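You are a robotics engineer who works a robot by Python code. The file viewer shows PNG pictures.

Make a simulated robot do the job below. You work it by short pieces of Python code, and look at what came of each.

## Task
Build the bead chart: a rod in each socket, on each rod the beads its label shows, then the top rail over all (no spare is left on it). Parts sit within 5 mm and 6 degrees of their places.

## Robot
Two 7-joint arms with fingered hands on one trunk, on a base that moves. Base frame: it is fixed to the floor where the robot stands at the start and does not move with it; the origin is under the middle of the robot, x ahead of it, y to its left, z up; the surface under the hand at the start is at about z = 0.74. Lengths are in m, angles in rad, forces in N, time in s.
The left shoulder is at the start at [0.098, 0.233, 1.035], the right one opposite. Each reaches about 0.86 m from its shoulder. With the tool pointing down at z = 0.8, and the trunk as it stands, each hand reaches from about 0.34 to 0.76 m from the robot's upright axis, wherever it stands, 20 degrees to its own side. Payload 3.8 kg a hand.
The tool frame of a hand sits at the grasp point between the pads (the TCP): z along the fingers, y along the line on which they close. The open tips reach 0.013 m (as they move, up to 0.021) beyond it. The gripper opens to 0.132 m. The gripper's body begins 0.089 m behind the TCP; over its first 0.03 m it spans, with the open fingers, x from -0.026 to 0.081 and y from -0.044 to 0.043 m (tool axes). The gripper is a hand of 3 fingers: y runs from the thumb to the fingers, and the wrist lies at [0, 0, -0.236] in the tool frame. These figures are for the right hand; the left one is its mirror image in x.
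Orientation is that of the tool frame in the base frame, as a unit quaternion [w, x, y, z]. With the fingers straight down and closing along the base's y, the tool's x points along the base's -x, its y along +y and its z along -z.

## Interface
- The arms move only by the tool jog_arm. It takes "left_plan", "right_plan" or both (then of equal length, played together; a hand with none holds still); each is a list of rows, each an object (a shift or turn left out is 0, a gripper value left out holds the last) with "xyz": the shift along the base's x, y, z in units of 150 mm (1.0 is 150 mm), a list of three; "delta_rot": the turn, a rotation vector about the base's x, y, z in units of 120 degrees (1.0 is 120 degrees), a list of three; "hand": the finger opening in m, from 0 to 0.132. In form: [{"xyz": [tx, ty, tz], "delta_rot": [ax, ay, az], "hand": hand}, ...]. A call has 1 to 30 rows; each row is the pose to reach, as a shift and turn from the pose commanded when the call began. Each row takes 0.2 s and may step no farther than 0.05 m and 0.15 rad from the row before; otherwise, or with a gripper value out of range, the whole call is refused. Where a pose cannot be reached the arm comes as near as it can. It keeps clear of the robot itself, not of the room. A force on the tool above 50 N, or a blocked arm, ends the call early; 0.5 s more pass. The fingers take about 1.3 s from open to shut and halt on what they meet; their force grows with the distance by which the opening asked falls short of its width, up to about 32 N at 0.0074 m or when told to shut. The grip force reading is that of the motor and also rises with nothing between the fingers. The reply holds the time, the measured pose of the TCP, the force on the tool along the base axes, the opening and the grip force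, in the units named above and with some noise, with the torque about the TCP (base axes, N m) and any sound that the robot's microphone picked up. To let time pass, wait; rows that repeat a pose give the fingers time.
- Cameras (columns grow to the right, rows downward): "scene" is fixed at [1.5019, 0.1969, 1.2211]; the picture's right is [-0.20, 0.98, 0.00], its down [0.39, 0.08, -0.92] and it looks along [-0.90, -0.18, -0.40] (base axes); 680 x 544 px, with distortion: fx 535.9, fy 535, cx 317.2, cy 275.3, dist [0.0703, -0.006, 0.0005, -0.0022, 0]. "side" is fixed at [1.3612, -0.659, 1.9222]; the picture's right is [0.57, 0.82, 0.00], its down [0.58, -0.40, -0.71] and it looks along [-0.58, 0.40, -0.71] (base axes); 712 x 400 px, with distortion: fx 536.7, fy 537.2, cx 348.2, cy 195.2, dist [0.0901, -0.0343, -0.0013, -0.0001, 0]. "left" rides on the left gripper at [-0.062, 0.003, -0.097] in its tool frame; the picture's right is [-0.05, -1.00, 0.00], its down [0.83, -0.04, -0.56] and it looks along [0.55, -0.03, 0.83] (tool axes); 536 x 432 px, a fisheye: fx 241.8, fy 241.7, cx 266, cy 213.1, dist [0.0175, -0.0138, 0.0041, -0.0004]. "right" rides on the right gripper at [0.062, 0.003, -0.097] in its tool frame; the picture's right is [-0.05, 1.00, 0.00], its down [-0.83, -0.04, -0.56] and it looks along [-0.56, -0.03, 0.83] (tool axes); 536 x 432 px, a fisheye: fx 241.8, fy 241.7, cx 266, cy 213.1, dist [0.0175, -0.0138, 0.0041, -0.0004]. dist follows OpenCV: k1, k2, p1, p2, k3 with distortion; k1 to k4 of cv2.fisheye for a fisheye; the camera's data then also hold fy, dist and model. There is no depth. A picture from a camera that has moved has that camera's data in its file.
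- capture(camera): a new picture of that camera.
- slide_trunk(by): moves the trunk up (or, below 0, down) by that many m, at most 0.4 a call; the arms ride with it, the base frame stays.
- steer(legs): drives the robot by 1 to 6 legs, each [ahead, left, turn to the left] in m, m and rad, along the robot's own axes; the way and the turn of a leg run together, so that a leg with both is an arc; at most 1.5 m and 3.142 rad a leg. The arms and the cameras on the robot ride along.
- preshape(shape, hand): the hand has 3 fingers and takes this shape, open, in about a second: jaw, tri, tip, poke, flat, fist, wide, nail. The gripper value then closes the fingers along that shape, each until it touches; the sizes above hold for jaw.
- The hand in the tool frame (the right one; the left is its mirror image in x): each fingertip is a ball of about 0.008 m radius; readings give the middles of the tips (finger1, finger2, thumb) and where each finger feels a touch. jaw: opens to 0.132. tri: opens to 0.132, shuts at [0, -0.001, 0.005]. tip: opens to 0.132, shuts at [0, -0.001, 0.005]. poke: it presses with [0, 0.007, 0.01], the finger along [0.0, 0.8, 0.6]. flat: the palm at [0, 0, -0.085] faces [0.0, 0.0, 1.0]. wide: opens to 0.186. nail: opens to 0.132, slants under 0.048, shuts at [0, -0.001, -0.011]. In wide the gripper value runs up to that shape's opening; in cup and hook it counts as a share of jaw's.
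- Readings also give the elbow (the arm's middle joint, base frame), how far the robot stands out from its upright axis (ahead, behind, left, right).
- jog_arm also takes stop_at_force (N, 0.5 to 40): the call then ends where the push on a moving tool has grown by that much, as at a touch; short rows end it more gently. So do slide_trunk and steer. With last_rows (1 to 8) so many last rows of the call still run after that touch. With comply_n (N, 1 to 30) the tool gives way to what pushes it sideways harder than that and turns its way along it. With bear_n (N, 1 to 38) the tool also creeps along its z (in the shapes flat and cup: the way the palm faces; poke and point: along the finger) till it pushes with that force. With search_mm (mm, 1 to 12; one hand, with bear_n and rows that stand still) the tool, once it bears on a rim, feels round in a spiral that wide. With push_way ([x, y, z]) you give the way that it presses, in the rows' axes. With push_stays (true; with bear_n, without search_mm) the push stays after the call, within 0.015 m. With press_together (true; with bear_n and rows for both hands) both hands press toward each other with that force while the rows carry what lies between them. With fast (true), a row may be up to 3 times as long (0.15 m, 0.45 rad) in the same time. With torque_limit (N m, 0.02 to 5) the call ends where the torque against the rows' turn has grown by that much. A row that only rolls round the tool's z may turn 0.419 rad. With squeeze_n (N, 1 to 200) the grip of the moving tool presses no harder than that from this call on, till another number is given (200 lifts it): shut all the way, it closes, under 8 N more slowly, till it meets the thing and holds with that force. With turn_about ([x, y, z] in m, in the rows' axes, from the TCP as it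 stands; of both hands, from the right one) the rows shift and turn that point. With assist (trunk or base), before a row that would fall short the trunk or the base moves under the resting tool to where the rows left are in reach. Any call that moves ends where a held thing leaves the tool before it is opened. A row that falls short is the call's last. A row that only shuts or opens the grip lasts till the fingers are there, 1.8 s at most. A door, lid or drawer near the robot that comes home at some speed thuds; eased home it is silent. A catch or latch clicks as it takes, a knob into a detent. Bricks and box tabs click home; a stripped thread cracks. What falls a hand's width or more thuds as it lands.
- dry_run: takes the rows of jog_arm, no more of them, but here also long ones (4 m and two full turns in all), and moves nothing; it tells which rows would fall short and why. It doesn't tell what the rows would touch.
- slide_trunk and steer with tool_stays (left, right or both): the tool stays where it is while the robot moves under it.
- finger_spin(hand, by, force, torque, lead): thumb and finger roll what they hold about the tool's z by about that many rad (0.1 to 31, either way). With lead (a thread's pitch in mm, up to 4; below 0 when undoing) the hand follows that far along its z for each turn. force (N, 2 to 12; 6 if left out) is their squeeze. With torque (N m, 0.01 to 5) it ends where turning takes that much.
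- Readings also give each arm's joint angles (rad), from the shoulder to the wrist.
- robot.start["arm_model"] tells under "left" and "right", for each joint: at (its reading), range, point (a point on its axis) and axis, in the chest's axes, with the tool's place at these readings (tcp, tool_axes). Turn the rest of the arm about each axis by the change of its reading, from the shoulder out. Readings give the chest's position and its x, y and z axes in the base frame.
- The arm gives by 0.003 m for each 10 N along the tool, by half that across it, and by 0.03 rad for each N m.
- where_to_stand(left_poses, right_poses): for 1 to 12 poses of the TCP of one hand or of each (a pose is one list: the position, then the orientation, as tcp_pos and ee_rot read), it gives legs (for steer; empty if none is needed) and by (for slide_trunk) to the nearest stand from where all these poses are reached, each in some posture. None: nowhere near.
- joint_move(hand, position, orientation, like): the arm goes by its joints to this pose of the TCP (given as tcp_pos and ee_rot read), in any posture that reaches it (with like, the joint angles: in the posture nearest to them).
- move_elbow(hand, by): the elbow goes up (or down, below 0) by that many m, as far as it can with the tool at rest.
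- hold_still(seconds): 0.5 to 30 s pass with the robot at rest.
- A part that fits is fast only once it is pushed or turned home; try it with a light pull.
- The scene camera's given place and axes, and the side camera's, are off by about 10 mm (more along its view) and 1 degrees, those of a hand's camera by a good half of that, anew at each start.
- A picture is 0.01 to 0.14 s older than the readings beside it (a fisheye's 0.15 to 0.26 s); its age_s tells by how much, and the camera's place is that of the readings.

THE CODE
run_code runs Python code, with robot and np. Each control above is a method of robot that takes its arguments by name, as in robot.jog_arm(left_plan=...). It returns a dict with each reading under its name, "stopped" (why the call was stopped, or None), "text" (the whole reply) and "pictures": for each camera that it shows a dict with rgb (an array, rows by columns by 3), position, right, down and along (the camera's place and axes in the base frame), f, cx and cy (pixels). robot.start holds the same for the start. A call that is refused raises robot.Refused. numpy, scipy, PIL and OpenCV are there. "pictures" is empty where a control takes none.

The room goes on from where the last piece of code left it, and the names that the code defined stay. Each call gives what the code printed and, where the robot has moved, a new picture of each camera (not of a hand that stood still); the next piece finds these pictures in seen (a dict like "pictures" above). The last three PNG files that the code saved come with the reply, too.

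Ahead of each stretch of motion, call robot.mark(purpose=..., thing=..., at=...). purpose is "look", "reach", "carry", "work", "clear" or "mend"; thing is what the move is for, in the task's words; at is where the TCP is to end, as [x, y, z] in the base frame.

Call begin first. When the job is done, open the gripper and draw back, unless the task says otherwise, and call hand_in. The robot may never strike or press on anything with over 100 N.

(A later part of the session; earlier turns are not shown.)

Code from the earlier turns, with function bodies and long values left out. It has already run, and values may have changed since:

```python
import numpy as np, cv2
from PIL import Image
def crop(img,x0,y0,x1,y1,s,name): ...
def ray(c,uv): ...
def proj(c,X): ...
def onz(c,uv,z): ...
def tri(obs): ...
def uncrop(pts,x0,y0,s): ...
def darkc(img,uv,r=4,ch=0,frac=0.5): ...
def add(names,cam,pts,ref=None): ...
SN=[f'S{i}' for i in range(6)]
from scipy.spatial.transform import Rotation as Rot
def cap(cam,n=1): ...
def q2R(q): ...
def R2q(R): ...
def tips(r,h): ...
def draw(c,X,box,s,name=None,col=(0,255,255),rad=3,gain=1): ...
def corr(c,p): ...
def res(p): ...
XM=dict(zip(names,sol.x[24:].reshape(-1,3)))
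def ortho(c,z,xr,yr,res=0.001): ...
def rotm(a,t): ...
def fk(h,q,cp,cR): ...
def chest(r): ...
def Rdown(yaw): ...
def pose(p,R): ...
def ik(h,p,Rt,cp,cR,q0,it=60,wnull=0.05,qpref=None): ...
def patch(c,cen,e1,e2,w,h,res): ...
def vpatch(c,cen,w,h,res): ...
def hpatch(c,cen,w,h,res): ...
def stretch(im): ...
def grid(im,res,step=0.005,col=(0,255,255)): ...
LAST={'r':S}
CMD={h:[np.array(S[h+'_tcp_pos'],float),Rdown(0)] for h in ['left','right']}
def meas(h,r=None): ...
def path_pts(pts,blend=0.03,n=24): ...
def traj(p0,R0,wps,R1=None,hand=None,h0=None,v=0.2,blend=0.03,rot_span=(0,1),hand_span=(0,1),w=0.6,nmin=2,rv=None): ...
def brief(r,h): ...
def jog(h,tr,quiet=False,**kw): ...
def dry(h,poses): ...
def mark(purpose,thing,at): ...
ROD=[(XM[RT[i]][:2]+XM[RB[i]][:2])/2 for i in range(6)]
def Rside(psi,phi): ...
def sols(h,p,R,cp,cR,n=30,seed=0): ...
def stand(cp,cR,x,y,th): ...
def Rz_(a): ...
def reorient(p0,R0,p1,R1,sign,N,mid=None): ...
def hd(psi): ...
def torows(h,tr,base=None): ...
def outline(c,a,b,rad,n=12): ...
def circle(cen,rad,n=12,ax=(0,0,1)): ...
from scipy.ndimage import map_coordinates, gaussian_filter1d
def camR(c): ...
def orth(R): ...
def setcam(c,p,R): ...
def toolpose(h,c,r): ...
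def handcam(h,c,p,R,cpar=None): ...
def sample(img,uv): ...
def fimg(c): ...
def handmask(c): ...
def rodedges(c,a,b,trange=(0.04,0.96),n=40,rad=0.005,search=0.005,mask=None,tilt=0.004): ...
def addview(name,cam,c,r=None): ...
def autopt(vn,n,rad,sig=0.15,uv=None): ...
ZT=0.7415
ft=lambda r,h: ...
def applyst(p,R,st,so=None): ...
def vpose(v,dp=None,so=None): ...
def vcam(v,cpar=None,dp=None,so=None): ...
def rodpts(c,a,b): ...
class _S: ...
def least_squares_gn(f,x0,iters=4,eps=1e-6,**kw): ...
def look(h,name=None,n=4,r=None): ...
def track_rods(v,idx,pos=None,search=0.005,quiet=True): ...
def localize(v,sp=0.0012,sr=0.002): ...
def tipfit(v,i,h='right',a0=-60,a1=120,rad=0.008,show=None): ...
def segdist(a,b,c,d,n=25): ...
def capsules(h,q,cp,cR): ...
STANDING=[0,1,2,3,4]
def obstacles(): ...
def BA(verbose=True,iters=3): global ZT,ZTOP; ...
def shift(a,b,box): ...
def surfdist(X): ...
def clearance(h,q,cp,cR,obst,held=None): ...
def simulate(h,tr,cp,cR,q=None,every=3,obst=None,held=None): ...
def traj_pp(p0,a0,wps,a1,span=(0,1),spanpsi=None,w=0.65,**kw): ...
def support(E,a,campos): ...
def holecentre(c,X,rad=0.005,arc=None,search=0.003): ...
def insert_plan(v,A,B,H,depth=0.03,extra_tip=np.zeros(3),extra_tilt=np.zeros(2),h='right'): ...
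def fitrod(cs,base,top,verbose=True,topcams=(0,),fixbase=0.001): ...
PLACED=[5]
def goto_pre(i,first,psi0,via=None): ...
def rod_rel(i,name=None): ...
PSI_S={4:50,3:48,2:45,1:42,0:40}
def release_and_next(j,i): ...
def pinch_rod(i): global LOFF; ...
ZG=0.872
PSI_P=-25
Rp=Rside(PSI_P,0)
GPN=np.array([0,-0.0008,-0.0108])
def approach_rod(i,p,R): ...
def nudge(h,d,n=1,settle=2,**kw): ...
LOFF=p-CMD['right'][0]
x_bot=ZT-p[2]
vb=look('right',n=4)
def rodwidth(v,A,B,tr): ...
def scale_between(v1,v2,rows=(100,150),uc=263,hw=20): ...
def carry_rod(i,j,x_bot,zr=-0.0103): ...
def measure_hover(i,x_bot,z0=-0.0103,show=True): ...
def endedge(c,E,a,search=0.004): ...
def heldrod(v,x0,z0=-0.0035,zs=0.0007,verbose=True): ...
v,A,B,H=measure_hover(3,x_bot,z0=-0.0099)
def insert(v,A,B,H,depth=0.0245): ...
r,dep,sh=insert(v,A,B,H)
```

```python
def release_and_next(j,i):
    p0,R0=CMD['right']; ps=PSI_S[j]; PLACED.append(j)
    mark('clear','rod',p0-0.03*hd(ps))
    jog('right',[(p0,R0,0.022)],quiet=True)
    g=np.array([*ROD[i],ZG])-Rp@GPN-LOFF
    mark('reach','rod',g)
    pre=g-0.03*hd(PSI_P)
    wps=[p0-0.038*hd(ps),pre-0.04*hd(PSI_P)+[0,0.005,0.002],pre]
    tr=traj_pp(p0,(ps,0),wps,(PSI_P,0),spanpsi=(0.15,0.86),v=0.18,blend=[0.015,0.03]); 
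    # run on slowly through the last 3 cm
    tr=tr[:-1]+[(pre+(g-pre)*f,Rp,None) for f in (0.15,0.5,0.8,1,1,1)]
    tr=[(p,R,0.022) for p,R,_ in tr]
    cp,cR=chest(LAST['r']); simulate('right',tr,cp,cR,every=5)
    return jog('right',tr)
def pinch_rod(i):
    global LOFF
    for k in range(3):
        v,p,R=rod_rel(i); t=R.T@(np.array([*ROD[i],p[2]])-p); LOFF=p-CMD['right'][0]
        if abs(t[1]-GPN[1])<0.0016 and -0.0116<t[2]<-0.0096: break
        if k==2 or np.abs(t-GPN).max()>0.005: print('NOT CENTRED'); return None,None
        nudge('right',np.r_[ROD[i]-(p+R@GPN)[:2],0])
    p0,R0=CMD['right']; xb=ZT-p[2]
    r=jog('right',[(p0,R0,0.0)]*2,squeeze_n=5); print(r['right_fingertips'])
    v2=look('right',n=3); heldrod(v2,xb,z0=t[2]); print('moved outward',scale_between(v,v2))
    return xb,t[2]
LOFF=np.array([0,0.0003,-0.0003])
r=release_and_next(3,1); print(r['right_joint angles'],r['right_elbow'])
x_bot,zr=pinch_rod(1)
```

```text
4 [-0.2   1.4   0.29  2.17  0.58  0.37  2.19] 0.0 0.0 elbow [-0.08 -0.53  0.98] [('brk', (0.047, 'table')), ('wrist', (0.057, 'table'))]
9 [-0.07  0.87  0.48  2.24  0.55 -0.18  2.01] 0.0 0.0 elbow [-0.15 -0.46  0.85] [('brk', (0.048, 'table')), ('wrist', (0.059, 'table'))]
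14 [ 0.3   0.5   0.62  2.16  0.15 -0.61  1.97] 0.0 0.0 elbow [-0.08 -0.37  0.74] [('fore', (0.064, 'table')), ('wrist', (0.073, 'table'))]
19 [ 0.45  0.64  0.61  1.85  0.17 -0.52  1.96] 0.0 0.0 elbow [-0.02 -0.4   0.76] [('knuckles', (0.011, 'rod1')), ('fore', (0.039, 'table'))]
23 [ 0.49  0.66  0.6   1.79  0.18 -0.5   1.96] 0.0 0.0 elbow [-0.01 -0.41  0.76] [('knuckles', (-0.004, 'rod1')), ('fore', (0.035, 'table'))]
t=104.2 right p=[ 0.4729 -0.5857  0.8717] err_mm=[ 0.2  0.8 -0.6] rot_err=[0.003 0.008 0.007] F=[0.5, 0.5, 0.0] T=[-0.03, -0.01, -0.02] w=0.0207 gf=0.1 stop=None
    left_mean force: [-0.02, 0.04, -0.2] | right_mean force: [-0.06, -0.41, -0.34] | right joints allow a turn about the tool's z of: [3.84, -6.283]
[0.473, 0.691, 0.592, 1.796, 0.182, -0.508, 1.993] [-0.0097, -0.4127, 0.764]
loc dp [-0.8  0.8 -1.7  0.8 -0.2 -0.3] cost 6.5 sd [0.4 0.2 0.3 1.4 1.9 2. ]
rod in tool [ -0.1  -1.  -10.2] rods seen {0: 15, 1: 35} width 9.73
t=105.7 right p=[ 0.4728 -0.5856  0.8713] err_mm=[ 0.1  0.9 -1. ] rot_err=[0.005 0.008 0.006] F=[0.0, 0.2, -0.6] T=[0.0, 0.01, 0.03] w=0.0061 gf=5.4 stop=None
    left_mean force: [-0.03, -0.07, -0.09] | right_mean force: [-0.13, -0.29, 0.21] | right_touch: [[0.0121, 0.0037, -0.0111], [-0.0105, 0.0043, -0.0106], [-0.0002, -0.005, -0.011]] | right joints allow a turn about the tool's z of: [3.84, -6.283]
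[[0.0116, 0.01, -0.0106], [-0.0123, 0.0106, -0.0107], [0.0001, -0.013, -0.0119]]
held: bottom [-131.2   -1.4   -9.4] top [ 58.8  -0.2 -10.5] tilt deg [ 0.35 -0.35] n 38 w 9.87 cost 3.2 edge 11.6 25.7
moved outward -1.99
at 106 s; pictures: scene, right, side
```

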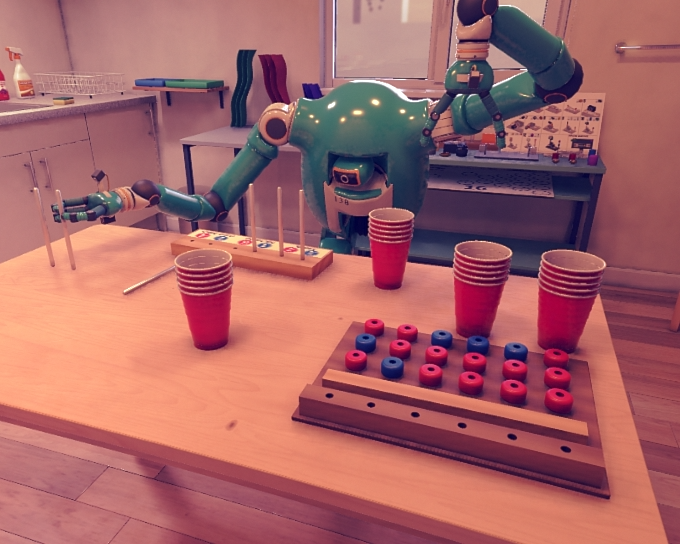

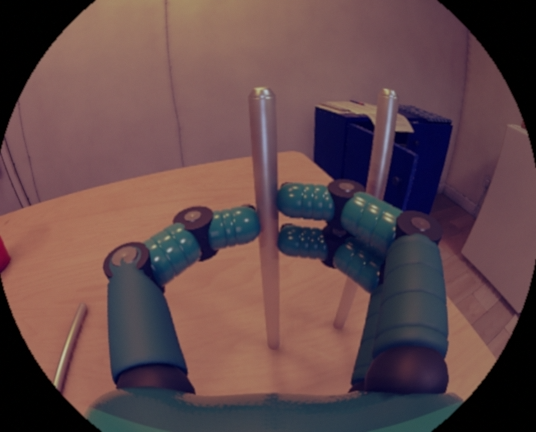

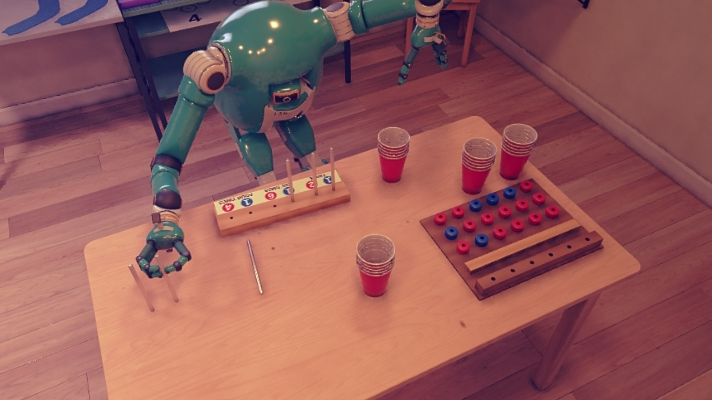

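```python
r=carry_rod(1,2,x_bot,zr=-0.009); print(r['right_joint angles'],r['right_elbow'],r['right_fingertips'])
if not r['stopped']: v,A,B,H=measure_hover(2,x_bot,z0=-0.0106)
```

```text
t=110.5 right p=[ 0.3532 -0.2187  0.9232] err_mm=[-0.3  0.6 -2.2] rot_err=[-0.005  0.001  0.003] F=[-0.3, 0.7, -0.3] T=[-0.03, 0.0, 0.03] w=0.0066 gf=4.8 stop=None
    left_mean force: [0.3, -0.32, 0.19] | right_mean force: [0.04, 0.28, -0.76] | right_touch: [[0.0123, 0.0041, -0.011], [-0.0107, 0.0033, -0.0123], [-0.0002, -0.0059, -0.0105]] | right joints allow a turn about the tool's z of: [1.222, -6.283]
[-0.353, 1.578, 0.485, 2.278, 0.972, 0.363, 1.937] [-0.0532, -0.5336, 1.0308] [[0.0116, 0.01, -0.0106], [-0.0118, 0.0088, -0.0115], [0.0001, -0.013, -0.0119]]
held: bottom [-131.1   -3.7  -15.5] top [58.8  0.4 -8.6] tilt deg [1.22 2.08] n 34 w 9.75 cost 12.0 edge 9.1 35.6
hole [ 0.3479 -0.2255  0.7745] 4.93 26 0.06 tip-hole [-8.6 -2.2 17.7] tilt [2.44 0.9 ]
at 111 s; pictures: scene, right, side, a.png
```

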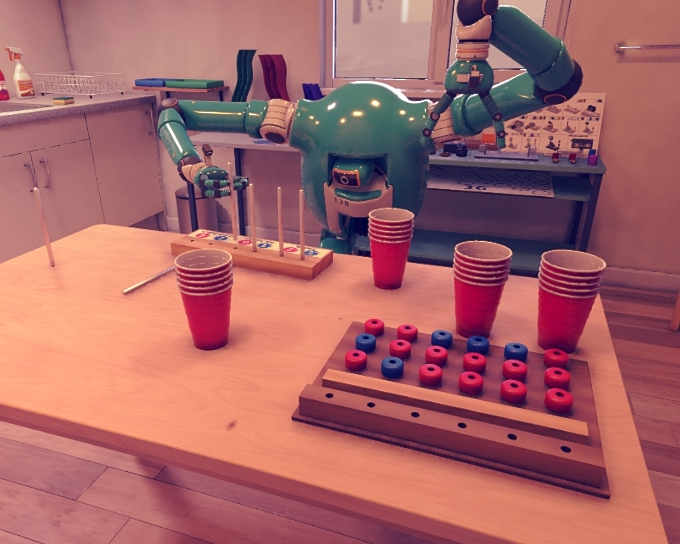

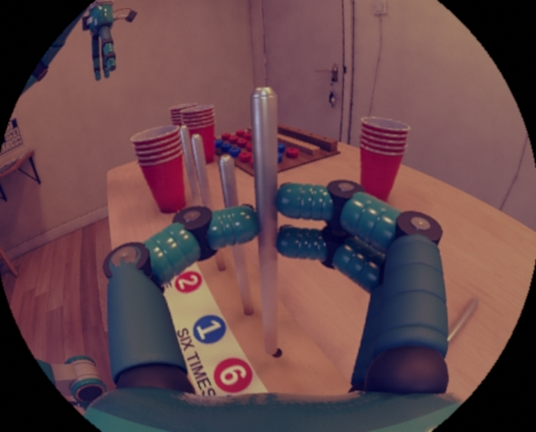

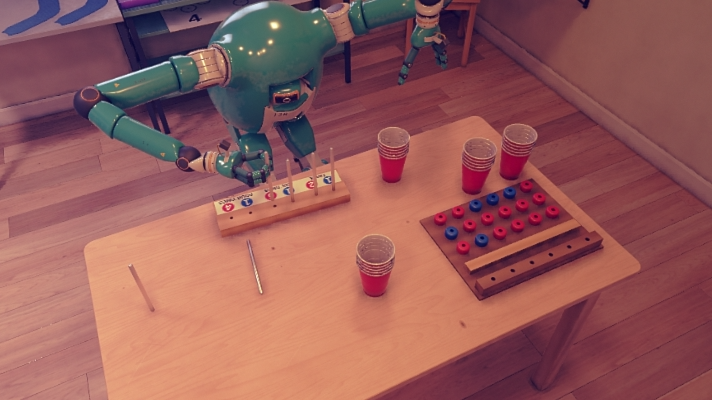

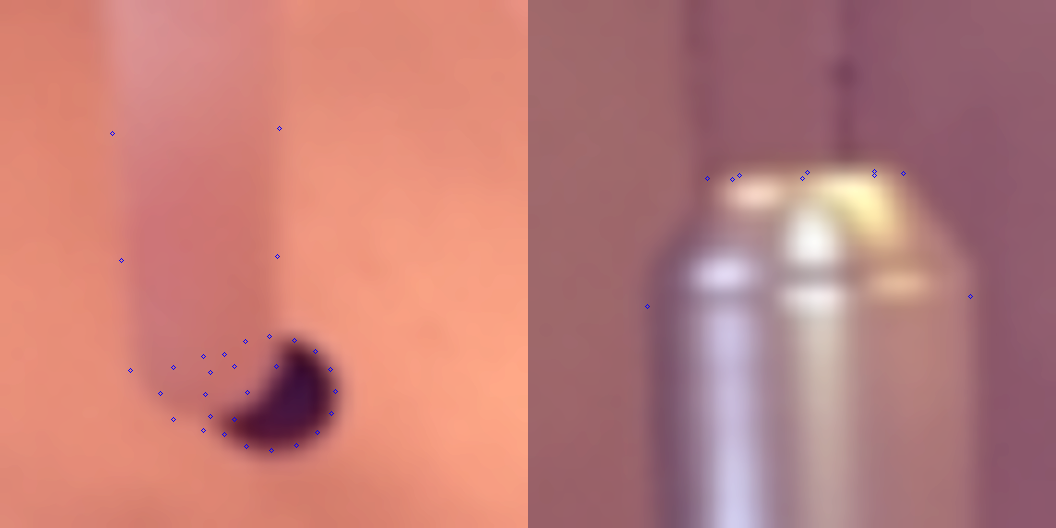

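```python
def align(v,A,B,H,hgt=None):
    p,R=vpose(v); Aw,Bw=p+R@A,p+R@B; ax=(Bw-Aw)/np.linalg.norm(Bw-Aw); pc,Rc=CMD['right']; lever=Aw-p; tr=[]
    hz=Aw[2] if hgt is None else H[2]+hgt
    for f in (0.4,0.8,1,1,1):
        tip=Aw+(np.r_[H[:2],hz]-Aw)*f; d=Rot.from_rotvec(np.cross(ax,[0,0,1])*f).as_matrix(); tr.append((pc+(tip-d@lever)-p,d@Rc,None))
    return jog('right',tr)
r=align(v,A+[0,0,0.0007],B,H,hgt=0.017)
v,A,B,H=measure_hover(2,x_bot,z0=-0.0108)
```

```text
t=111.6 right p=[ 0.3571 -0.2214  0.9234] err_mm=[ 0.8 -2.  -1.8] rot_err=[-0.003  0.012 -0.   ] F=[-0.5, -0.4, -0.4] T=[0.03, 0.01, -0.01] w=0.0061 gf=4.6 stop=None
    left_mean force: [0.05, -0.05, 0.2] | right_mean force: [0.01, -0.18, -0.18] | right_touch: [[0.012, 0.0045, -0.0115], [-0.011, 0.003, -0.0119], [-0.0004, -0.0058, -0.0103]] | right joints allow a turn about the tool's z of: [1.222, -6.283]
held: bottom [-131.3   -2.3   -9.1] top [ 58.7  -0.3 -11.5] tilt deg [ 0.62 -0.72] n 37 w 9.76 cost 10.5 edge 14.9 31.0
hole [ 0.3473 -0.2272  0.7745] 4.74 36 0.04 tip-hole [ 5.5  2.3 17.6] tilt [-1.72 -1.53]
at 112 s; pictures: scene, right, side, a.png
```

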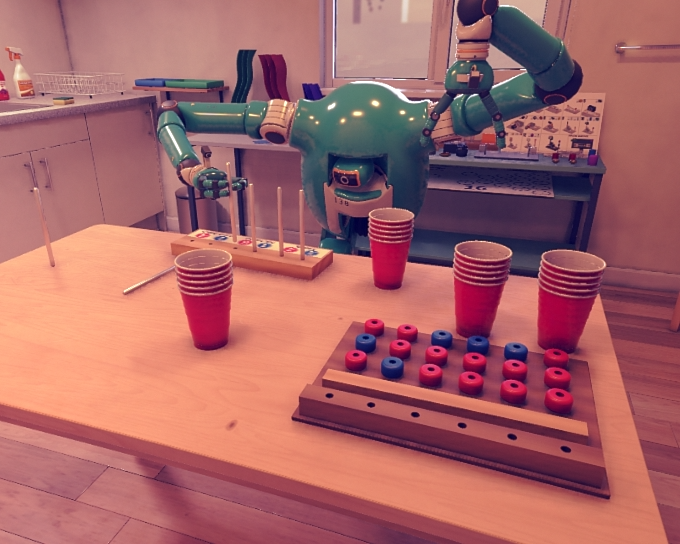

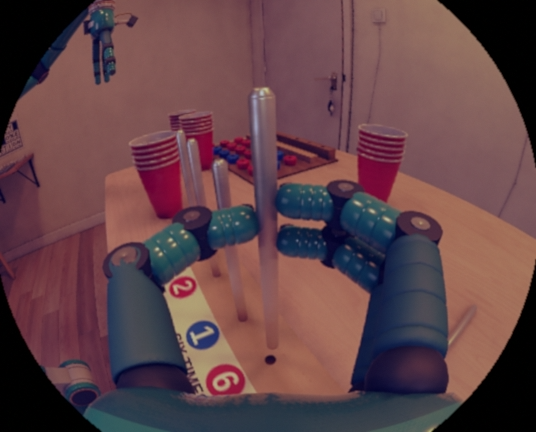

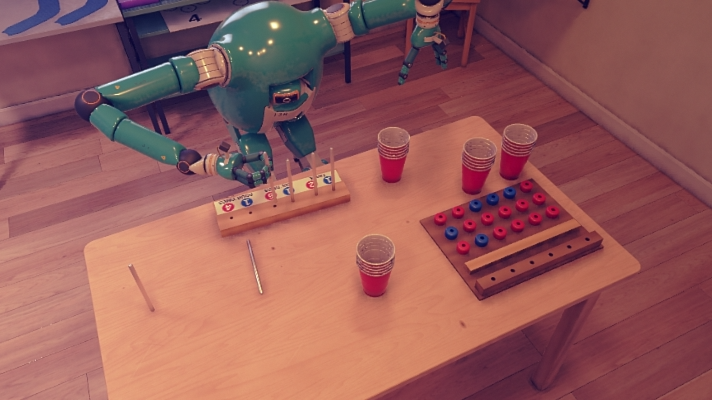

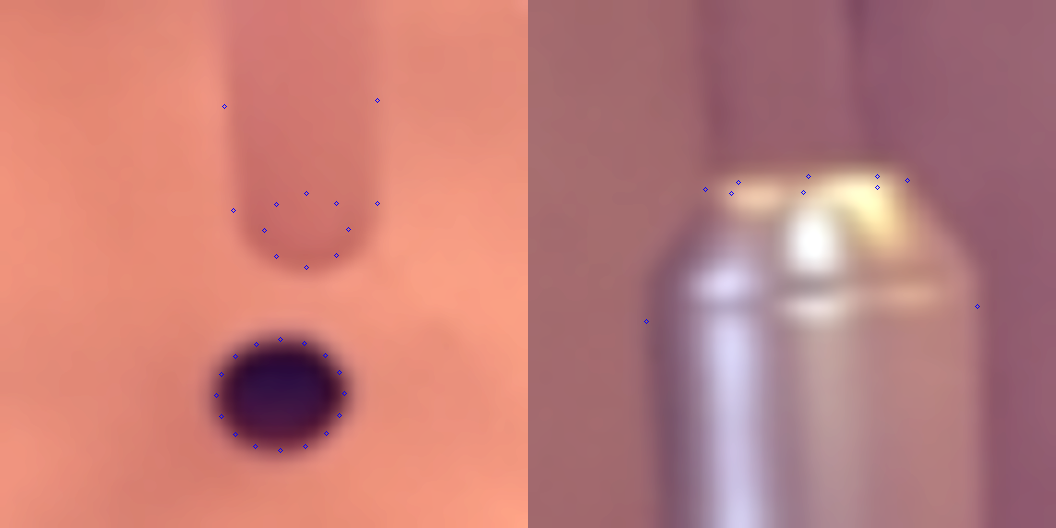

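```python
r=robot.hold_still(seconds=0.8); LAST['r']=r; brief(r,'right')
v,A,B,H=measure_hover(2,x_bot,z0=-0.0108)
```

```text
t=112.4 right p=[ 0.357  -0.2213  0.9233] err_mm=[ 0.7 -1.9 -1.9] rot_err=[-0.001  0.008  0.   ] F=[0.7, 1.0, -0.8] T=[0.0, 0.0, 0.0] w=0.0061 gf=4.8 stop=None
    left_mean force: [-0.32, -0.03, -0.12] | right_mean force: [-0.19, 0.06, -0.45] | right_touch: [[0.0117, 0.0038, -0.011], [-0.012, 0.0032, -0.0114], [-0.0001, -0.0058, -0.0117]]
held: bottom [-131.3   -2.4   -9. ] top [ 58.7  -0.2 -11.5] tilt deg [ 0.64 -0.75] n 34 w 9.84 cost 9.5 edge 14.6 30.4
hole [ 0.3476 -0.227   0.7745] 4.74 36 0.04 tip-hole [ 5.4  2.4 17.6] tilt [-1.83 -1.6 ]
at 112 s; pictures: scene, side, a.png
```

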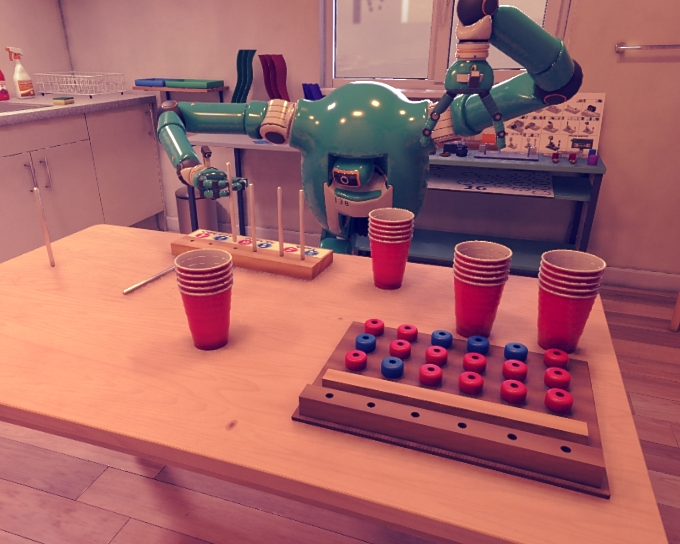

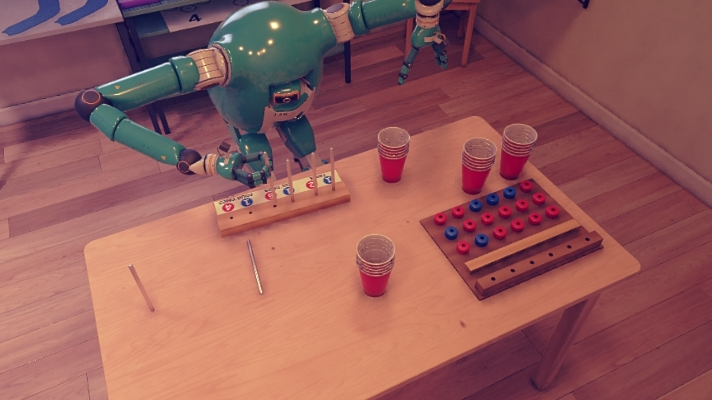

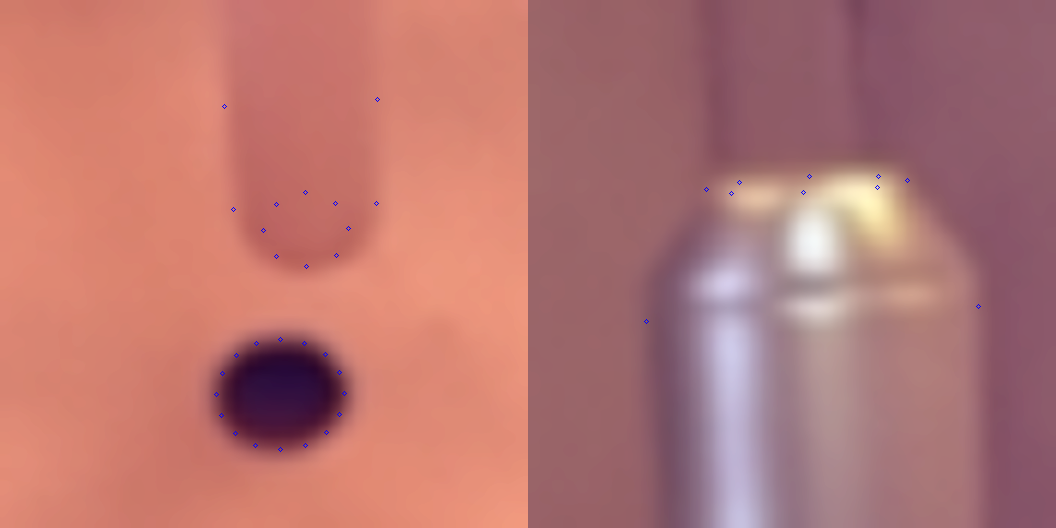

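```python
def align(v,A,B,H,hgt=None):
    p,R=vpose(v); Aw,Bw=p+R@A,p+R@B; ax=(Bw-Aw)/np.linalg.norm(Bw-Aw); pc,Rc=CMD['right']; lever=Aw-p; tr=[]
    hz=Aw[2] if hgt is None else H[2]+hgt
    for f in (0.12,0.38,0.66,0.9,1,1,1):
        tip=Aw+(np.r_[H[:2],hz]-Aw)*f; d=Rot.from_rotvec(np.cross(ax,[0,0,1])*f).as_matrix(); tr.append((pc+(tip-d@lever)-p,d@Rc,None))
    return jog('right',tr)
r=align(v,A,B,H,hgt=0.012)
v,A,B,H=measure_hover(2,x_bot,z0=-0.0108)
```

```text
t=113.9 right p=[ 0.3547 -0.2192  0.9186] err_mm=[-0.3 -1.1 -0.7] rot_err=[-0.003  0.005  0.004] F=[-0.3, -0.1, 0.4] T=[-0.02, 0.01, -0.01] w=0.0061 gf=5.0 stop=None
    left_mean force: [-0.4, 0.19, -0.08] | right_mean force: [-0.03, 0.25, 0.31] | right_touch: [[0.0113, 0.0041, -0.0115], [-0.0103, 0.0035, -0.0106], [-0.0001, -0.006, -0.0112]] | right joints allow a turn about the tool's z of: [1.222, -6.283]
held: bottom [-131.3   -2.3   -9.3] top [ 58.7  -0.3 -11.4] tilt deg [ 0.59 -0.64] n 37 w 9.76 cost 8.9 edge 44.1 30.6
hole [ 0.3466 -0.2269  0.7745] 4.54 36 0.25 tip-hole [ 0.3  0.1 12.9] tilt [-0.13  0.18]
at 114 s; pictures: scene, right, side, a.png
```

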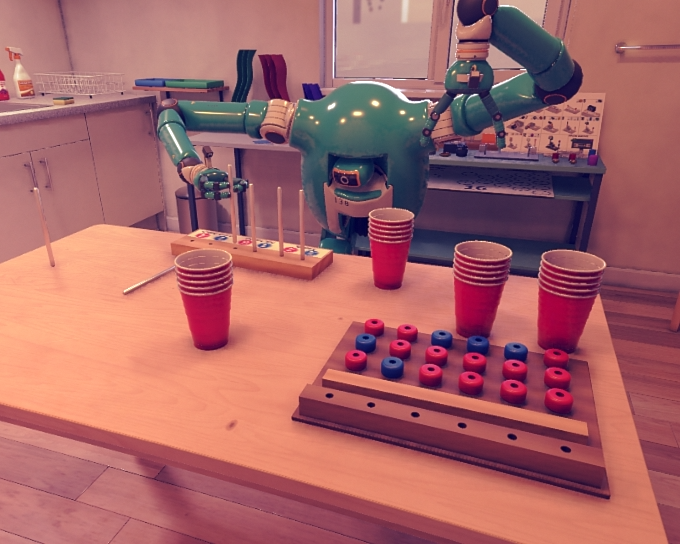

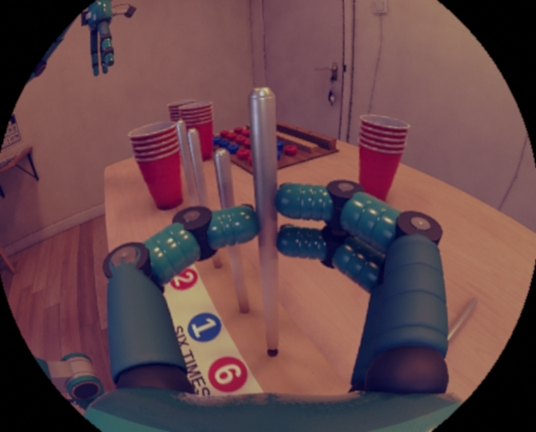

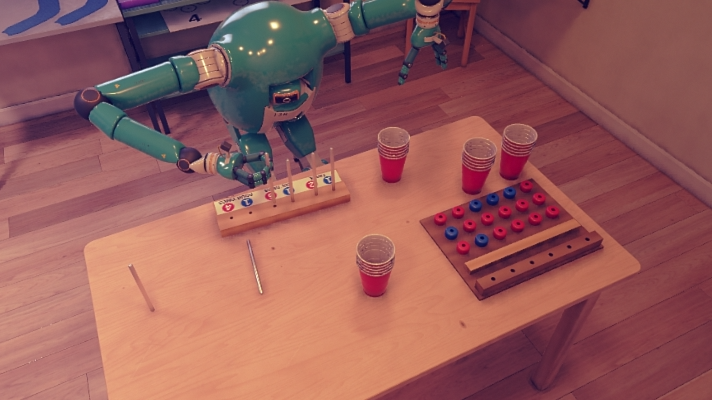

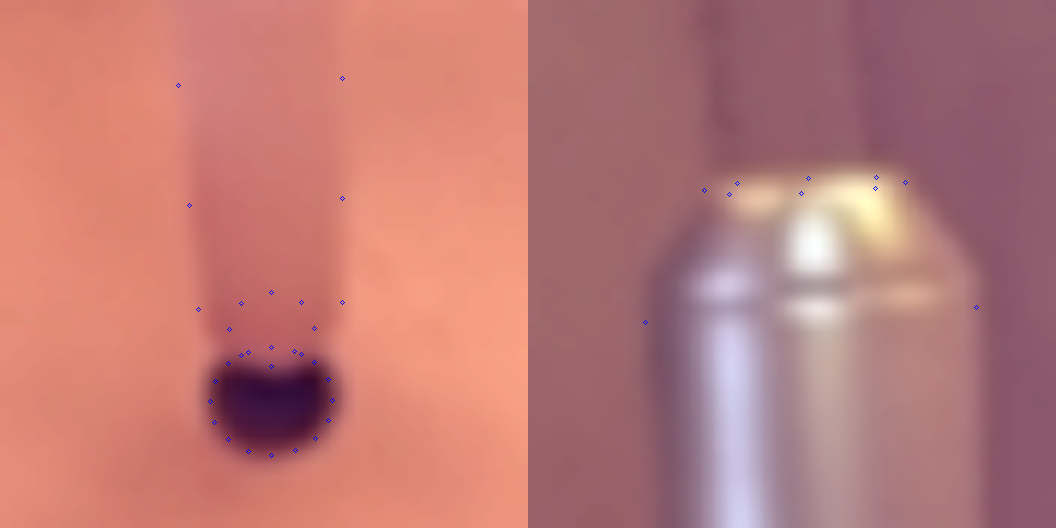

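```python
import inspect
r,dep,sh=insert(v,A,B,H)
print(dep,sh)
```

```text
t=116.1 right p=[ 0.3557 -0.2208  0.8818] err_mm=[ 0.7 -2.3 -0.1] rot_err=[-0.005  0.002  0.001] F=[-0.8, 0.6, -1.0] T=[0.01, -0.05, 0.01] w=0.0058 gf=4.7 stop=None
    right_touch: [[0.0121, 0.0037, -0.0114], [-0.0108, 0.0029, -0.0111], [0.0001, -0.0065, -0.0114]] | right joints allow a turn about the tool's z of: [1.396, -6.283]
depth 0.0239 top moved px [-0.0308 -0.1344] fingertips [[0.0116, 0.01, -0.0106], [-0.0119, 0.0103, -0.0113], [0.0001, -0.013, -0.0119]]
0.023944687626577643 [-0.0308 -0.1344]
at 116 s; pictures: scene, right, side
```

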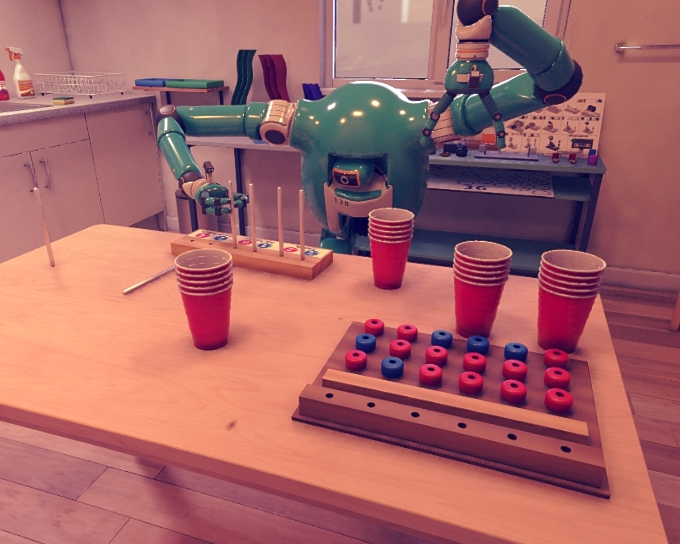

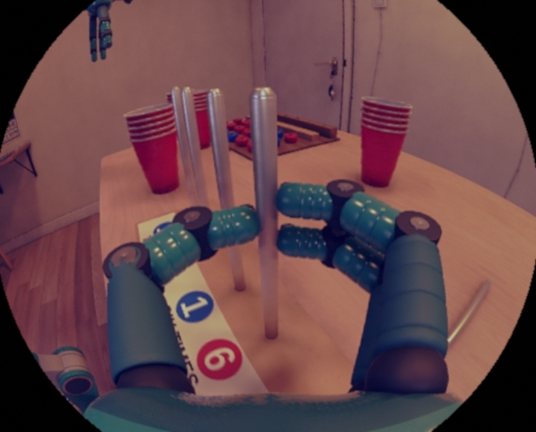

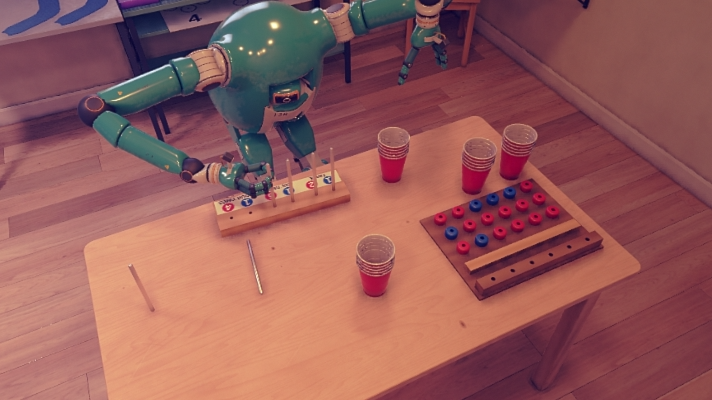

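```python
r=release_and_next(2,0)
v,p,R=rod_rel(0); print(R.T@(np.array([*ROD[0],p[2]])-p), GPN)
```

```text
4 [-0.59  1.5   0.53  2.09  0.84  0.6   2.02] 0.0 0.0 elbow [-0.09 -0.53  1.04] [('brk', (0.048, 'table')), ('wrist', (0.06, 'table'))]
9 [-0.13  0.85  0.62  2.14  1.05 -0.15  1.55] 0.0 0.0 elbow [-0.16 -0.46  0.85] [('knuckles', (0.078, 'table')), ('brk', (0.08, 'table'))]
14 [ 0.38  0.51  0.82  1.99  0.49 -0.58  1.62] 0.0 0.0 elbow [-0.05 -0.38  0.73] [('fore', (0.057, 'table')), ('brk', (0.077, 'table'))]
19 [ 0.51  0.68  0.75  1.67  0.55 -0.46  1.57] 0.0 0.0 elbow [-0.   -0.41  0.76] [('knuckles', (0.002, 'rod0')), ('fore', (0.037, 'table'))]
22 [ 0.52  0.69  0.74  1.64  0.55 -0.45  1.57] 0.0 0.0 elbow [ 0.   -0.41  0.77] [('knuckles', (-0.004, 'rod0')), ('fore', (0.036, 'table'))]
t=122.2 right p=[ 0.4636 -0.6458  0.8748] err_mm=[0.3 0.2 1.2] rot_err=[0.001 0.004 0.003] F=[0.4, 0.9, -0.1] T=[-0.01, 0.01, 0.02] w=0.021 gf=0.0 stop=None
    left_mean force: [-0.31, 0.2, -0.09] | right_mean force: [0.22, -0.25, 0.2] | right joints allow a turn about the tool's z of: [3.84, -6.283]
loc dp [ 0.1  0.2  0.   0.2 -0.1 -0. ] cost 0.6 sd [1.1 0.5 0.3 1.4 1.9 2. ]
rod in tool [ -0.   -1.4 -11.2] rods seen {0: 35} width 9.88
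[-0.     -0.0014 -0.0112] [ 0.     -0.0008 -0.0108]
at 122 s; pictures: scene, right, side
```

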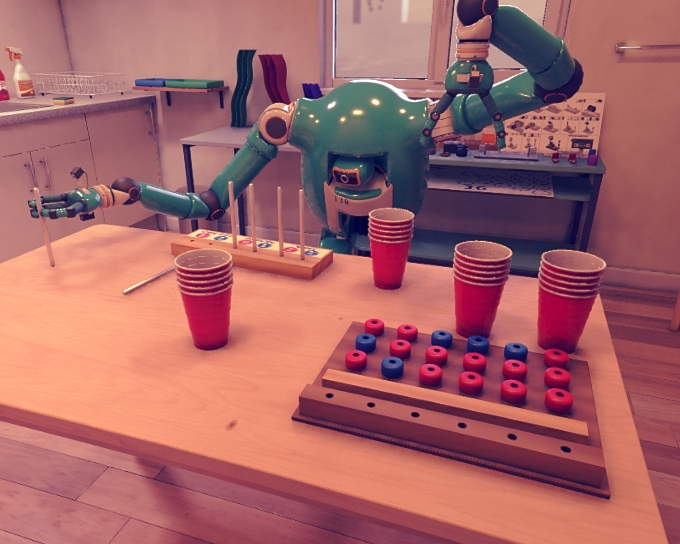

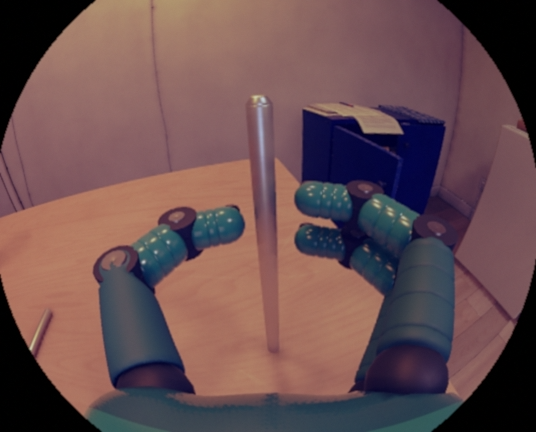

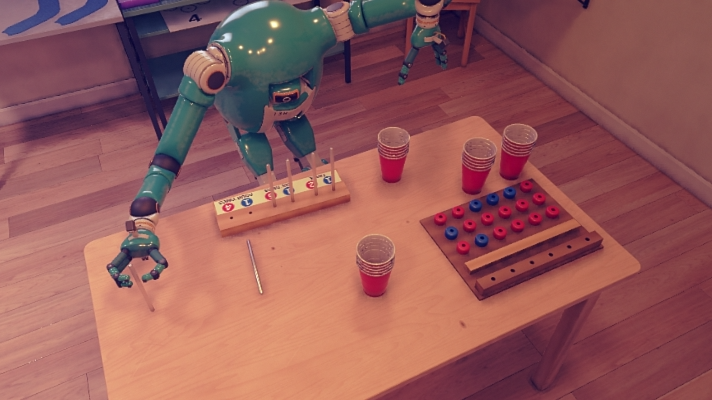

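```python
x_bot,zr=pinch_rod(0); print(x_bot,zr)
```

```text
loc dp [ 0.1  0.2  0.   0.1 -0.1 -0. ] cost 0.6 sd [1.1 0.5 0.3 1.4 1.9 2. ]
rod in tool [ -0.   -1.4 -11.2] rods seen {0: 36} width 9.87
t=123.7 right p=[ 0.4634 -0.6457  0.8746] err_mm=[0.1 0.3 1. ] rot_err=[0.001 0.004 0.   ] F=[0.6, 0.3, 0.4] T=[-0.02, -0.01, 0.02] w=0.0061 gf=5.1 stop=None
    left_mean force: [0.0, -0.21, 0.05] | right_mean force: [0.13, 0.08, 0.14] | right_touch: [[0.0115, 0.004, -0.0112], [-0.0115, 0.0053, -0.0113], [-0.0004, -0.0062, -0.0119]] | right joints allow a turn about the tool's z of: [3.84, -6.283]
[[0.0119, 0.0105, -0.0098], [-0.0122, 0.0102, -0.0108], [0.0001, -0.0133, -0.0123]]
held: bottom [-133.9   -1.2  -11.1] top [ 56.1  -0.6 -11.3] tilt deg [ 0.19 -0.07] n 38 w 9.83 cost 2.7 edge 10.7 22.0
moved outward 0.72
-0.13399801747086626 -0.011231009788816092
at 124 s; pictures: scene, right, side
```

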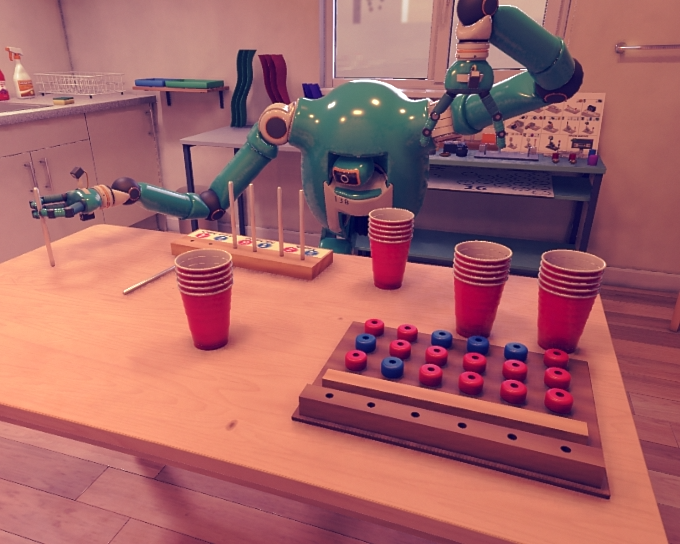

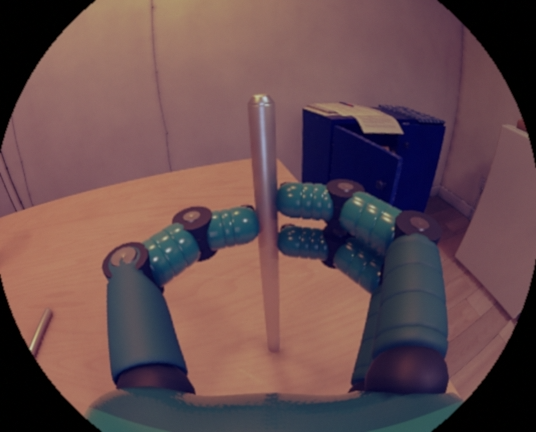

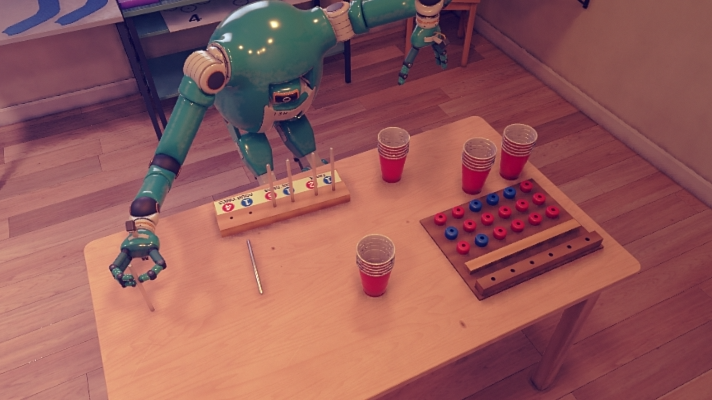

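```python
p0,R0=CMD['right']; ps=PSI_S[1]; s=XM[SN[1]]
tgt=s+[0,0,0.019-x_bot]+0.0106*hd(ps)-LOFF
up=p0+[-0.015,0.008,0]; up[2]=tgt[2]+0.012
wps=[p0+[0,0,0.012],up,tgt-0.04*hd(ps)+[0.02,0,0.008],tgt]
tr=traj_pp(p0,(PSI_P,0),wps,(ps,0),spanpsi=(0.12,0.95),v=0.115,w=0.5,blend=[0.006,0.05,0.04])
STANDING.clear()
cp,cR=chest(LAST['r']); simulate('right',tr+[(tgt-[0,0,0.043],tr[-1][1],None)],cp,cR,every=4)
```

```text
3 [ 0.47  0.76  0.79  1.81  0.56 -0.61  1.67] 0.0 0.0 elbow [-0.01 -0.43  0.78] [('fore', (0.078, 'table')), ('brk', (0.134, 'table'))]
7 [ 0.18  0.83  0.78  1.99  0.96 -0.49  1.58] 0.0 0.0 elbow [-0.09 -0.46  0.81] [('fore', (0.119, 'table')), ('brk', (0.139, 'table'))]
11 [-0.06  0.93  0.78  2.05  1.84 -0.38  0.91] 0.0 0.0 elbow [-0.14 -0.48  0.86] [('brk', (0.137, 'table')), ('knuckles', (0.137, 'table'))]
15 [ 0.03  0.83  0.8   2.1   2.08 -0.71  0.67] 0.0 0.0 elbow [-0.13 -0.46  0.83] [('knuckles', (0.111, 'set2')), ('brk', (0.112, 'table'))]
19 [ 0.07  0.82  0.69  2.21  2.1  -0.74  0.66] 0.0 0.0 elbow [-0.12 -0.46  0.82] [('knuckles', (0.062, 'set2')), ('brk', (0.096, 'table'))]
21 [ 0.08  0.73  0.6   2.17  2.08 -0.76  0.53] 0.0 0.0 elbow [-0.12 -0.44  0.8 ] [('brk', (0.051, 'table')), ('knuckles', (0.056, 'set2'))]
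at 124 s; pictures: none, as the robot has not moved
```

```python
r=carry_rod(0,1,x_bot,zr=-0.0106)
v,A,B,H=measure_hover(1,x_bot,z0=-0.0106)
```

```text
t=128.5 right p=[ 0.3365 -0.289   0.9266] err_mm=[-0.3 -0.7 -0.2] rot_err=[-0.007  0.003  0.008] F=[0.3, 0.3, 0.1] T=[-0.01, -0.01, 0.02] w=0.0055 gf=4.6 stop=None
    left_mean force: [-0.36, 0.35, 0.17] | right_mean force: [0.07, 0.25, 0.03] | right_touch: [[0.0113, 0.0025, -0.0111], [-0.0123, 0.004, -0.011], [-0.0004, -0.0062, -0.0123]] | right joints allow a turn about the tool's z of: [2.967, -3.84]
held: bottom [-134.2    0.8  -11.3] top [ 55.8  -1.4 -10.3] tilt deg [-0.68  0.29] n 38 w 9.85 cost 8.1 edge 47.8 35.5
hole [ 0.3291 -0.2967  0.7746] 4.61 33 0.24 tip-hole [-1.1 -2.4 17.4] tilt [-0.08  1.11]
at 129 s; pictures: scene, right, side, a.png
```

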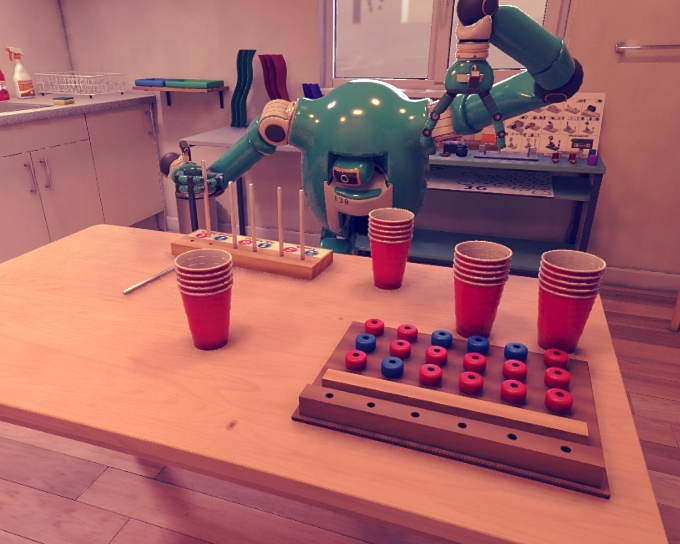

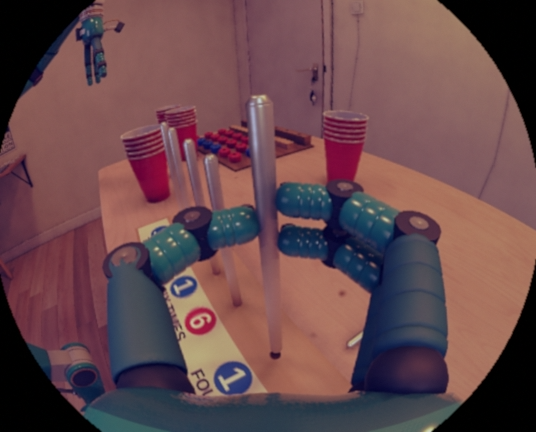

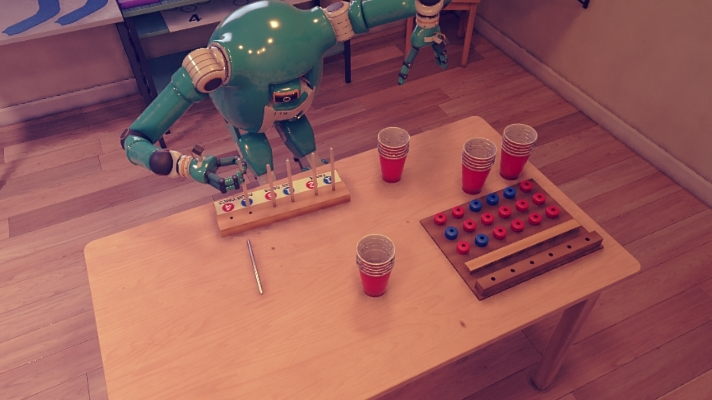

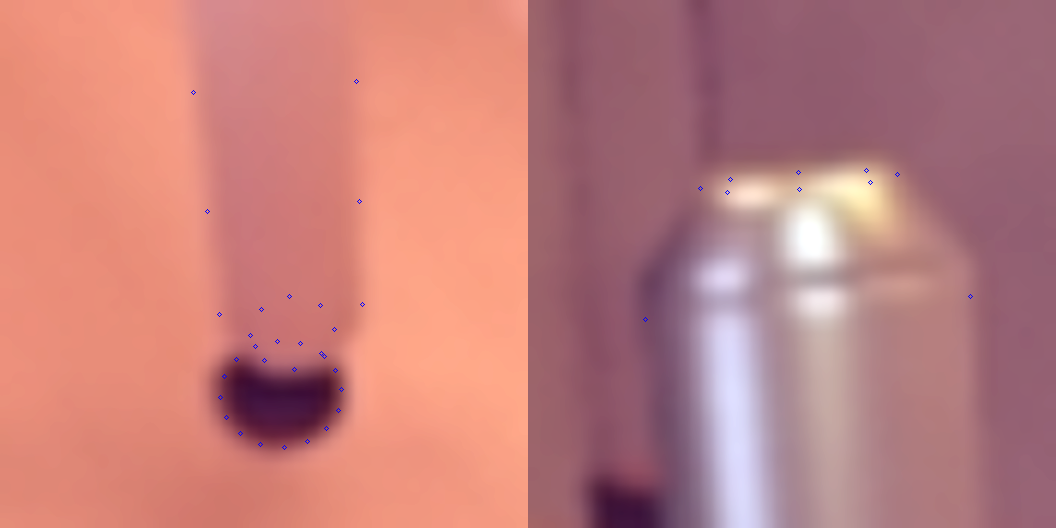

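```python
r,dep,sh=insert(v,A,B,H)
```

```text
t=130.7 right p=[ 0.3383 -0.2882  0.8841] err_mm=[ 0.2  0.3 -0.9] rot_err=[-0.006  0.004  0.008] F=[0.3, 0.0, -1.0] T=[-0.04, 0.01, 0.0] w=0.0052 gf=4.7 stop=None
    right_touch: [[0.0106, 0.0035, -0.0107], [-0.0116, 0.0043, -0.0107], [-0.0002, -0.0058, -0.0116]] | right joints allow a turn about the tool's z of: [3.142, -3.665]
depth 0.0246 top moved px [-0.0042 -0.1277] fingertips [[0.0123, 0.0087, -0.0117], [-0.0122, 0.0102, -0.0108], [0.0001, -0.0133, -0.0123]]
at 131 s; pictures: scene, right, side
```

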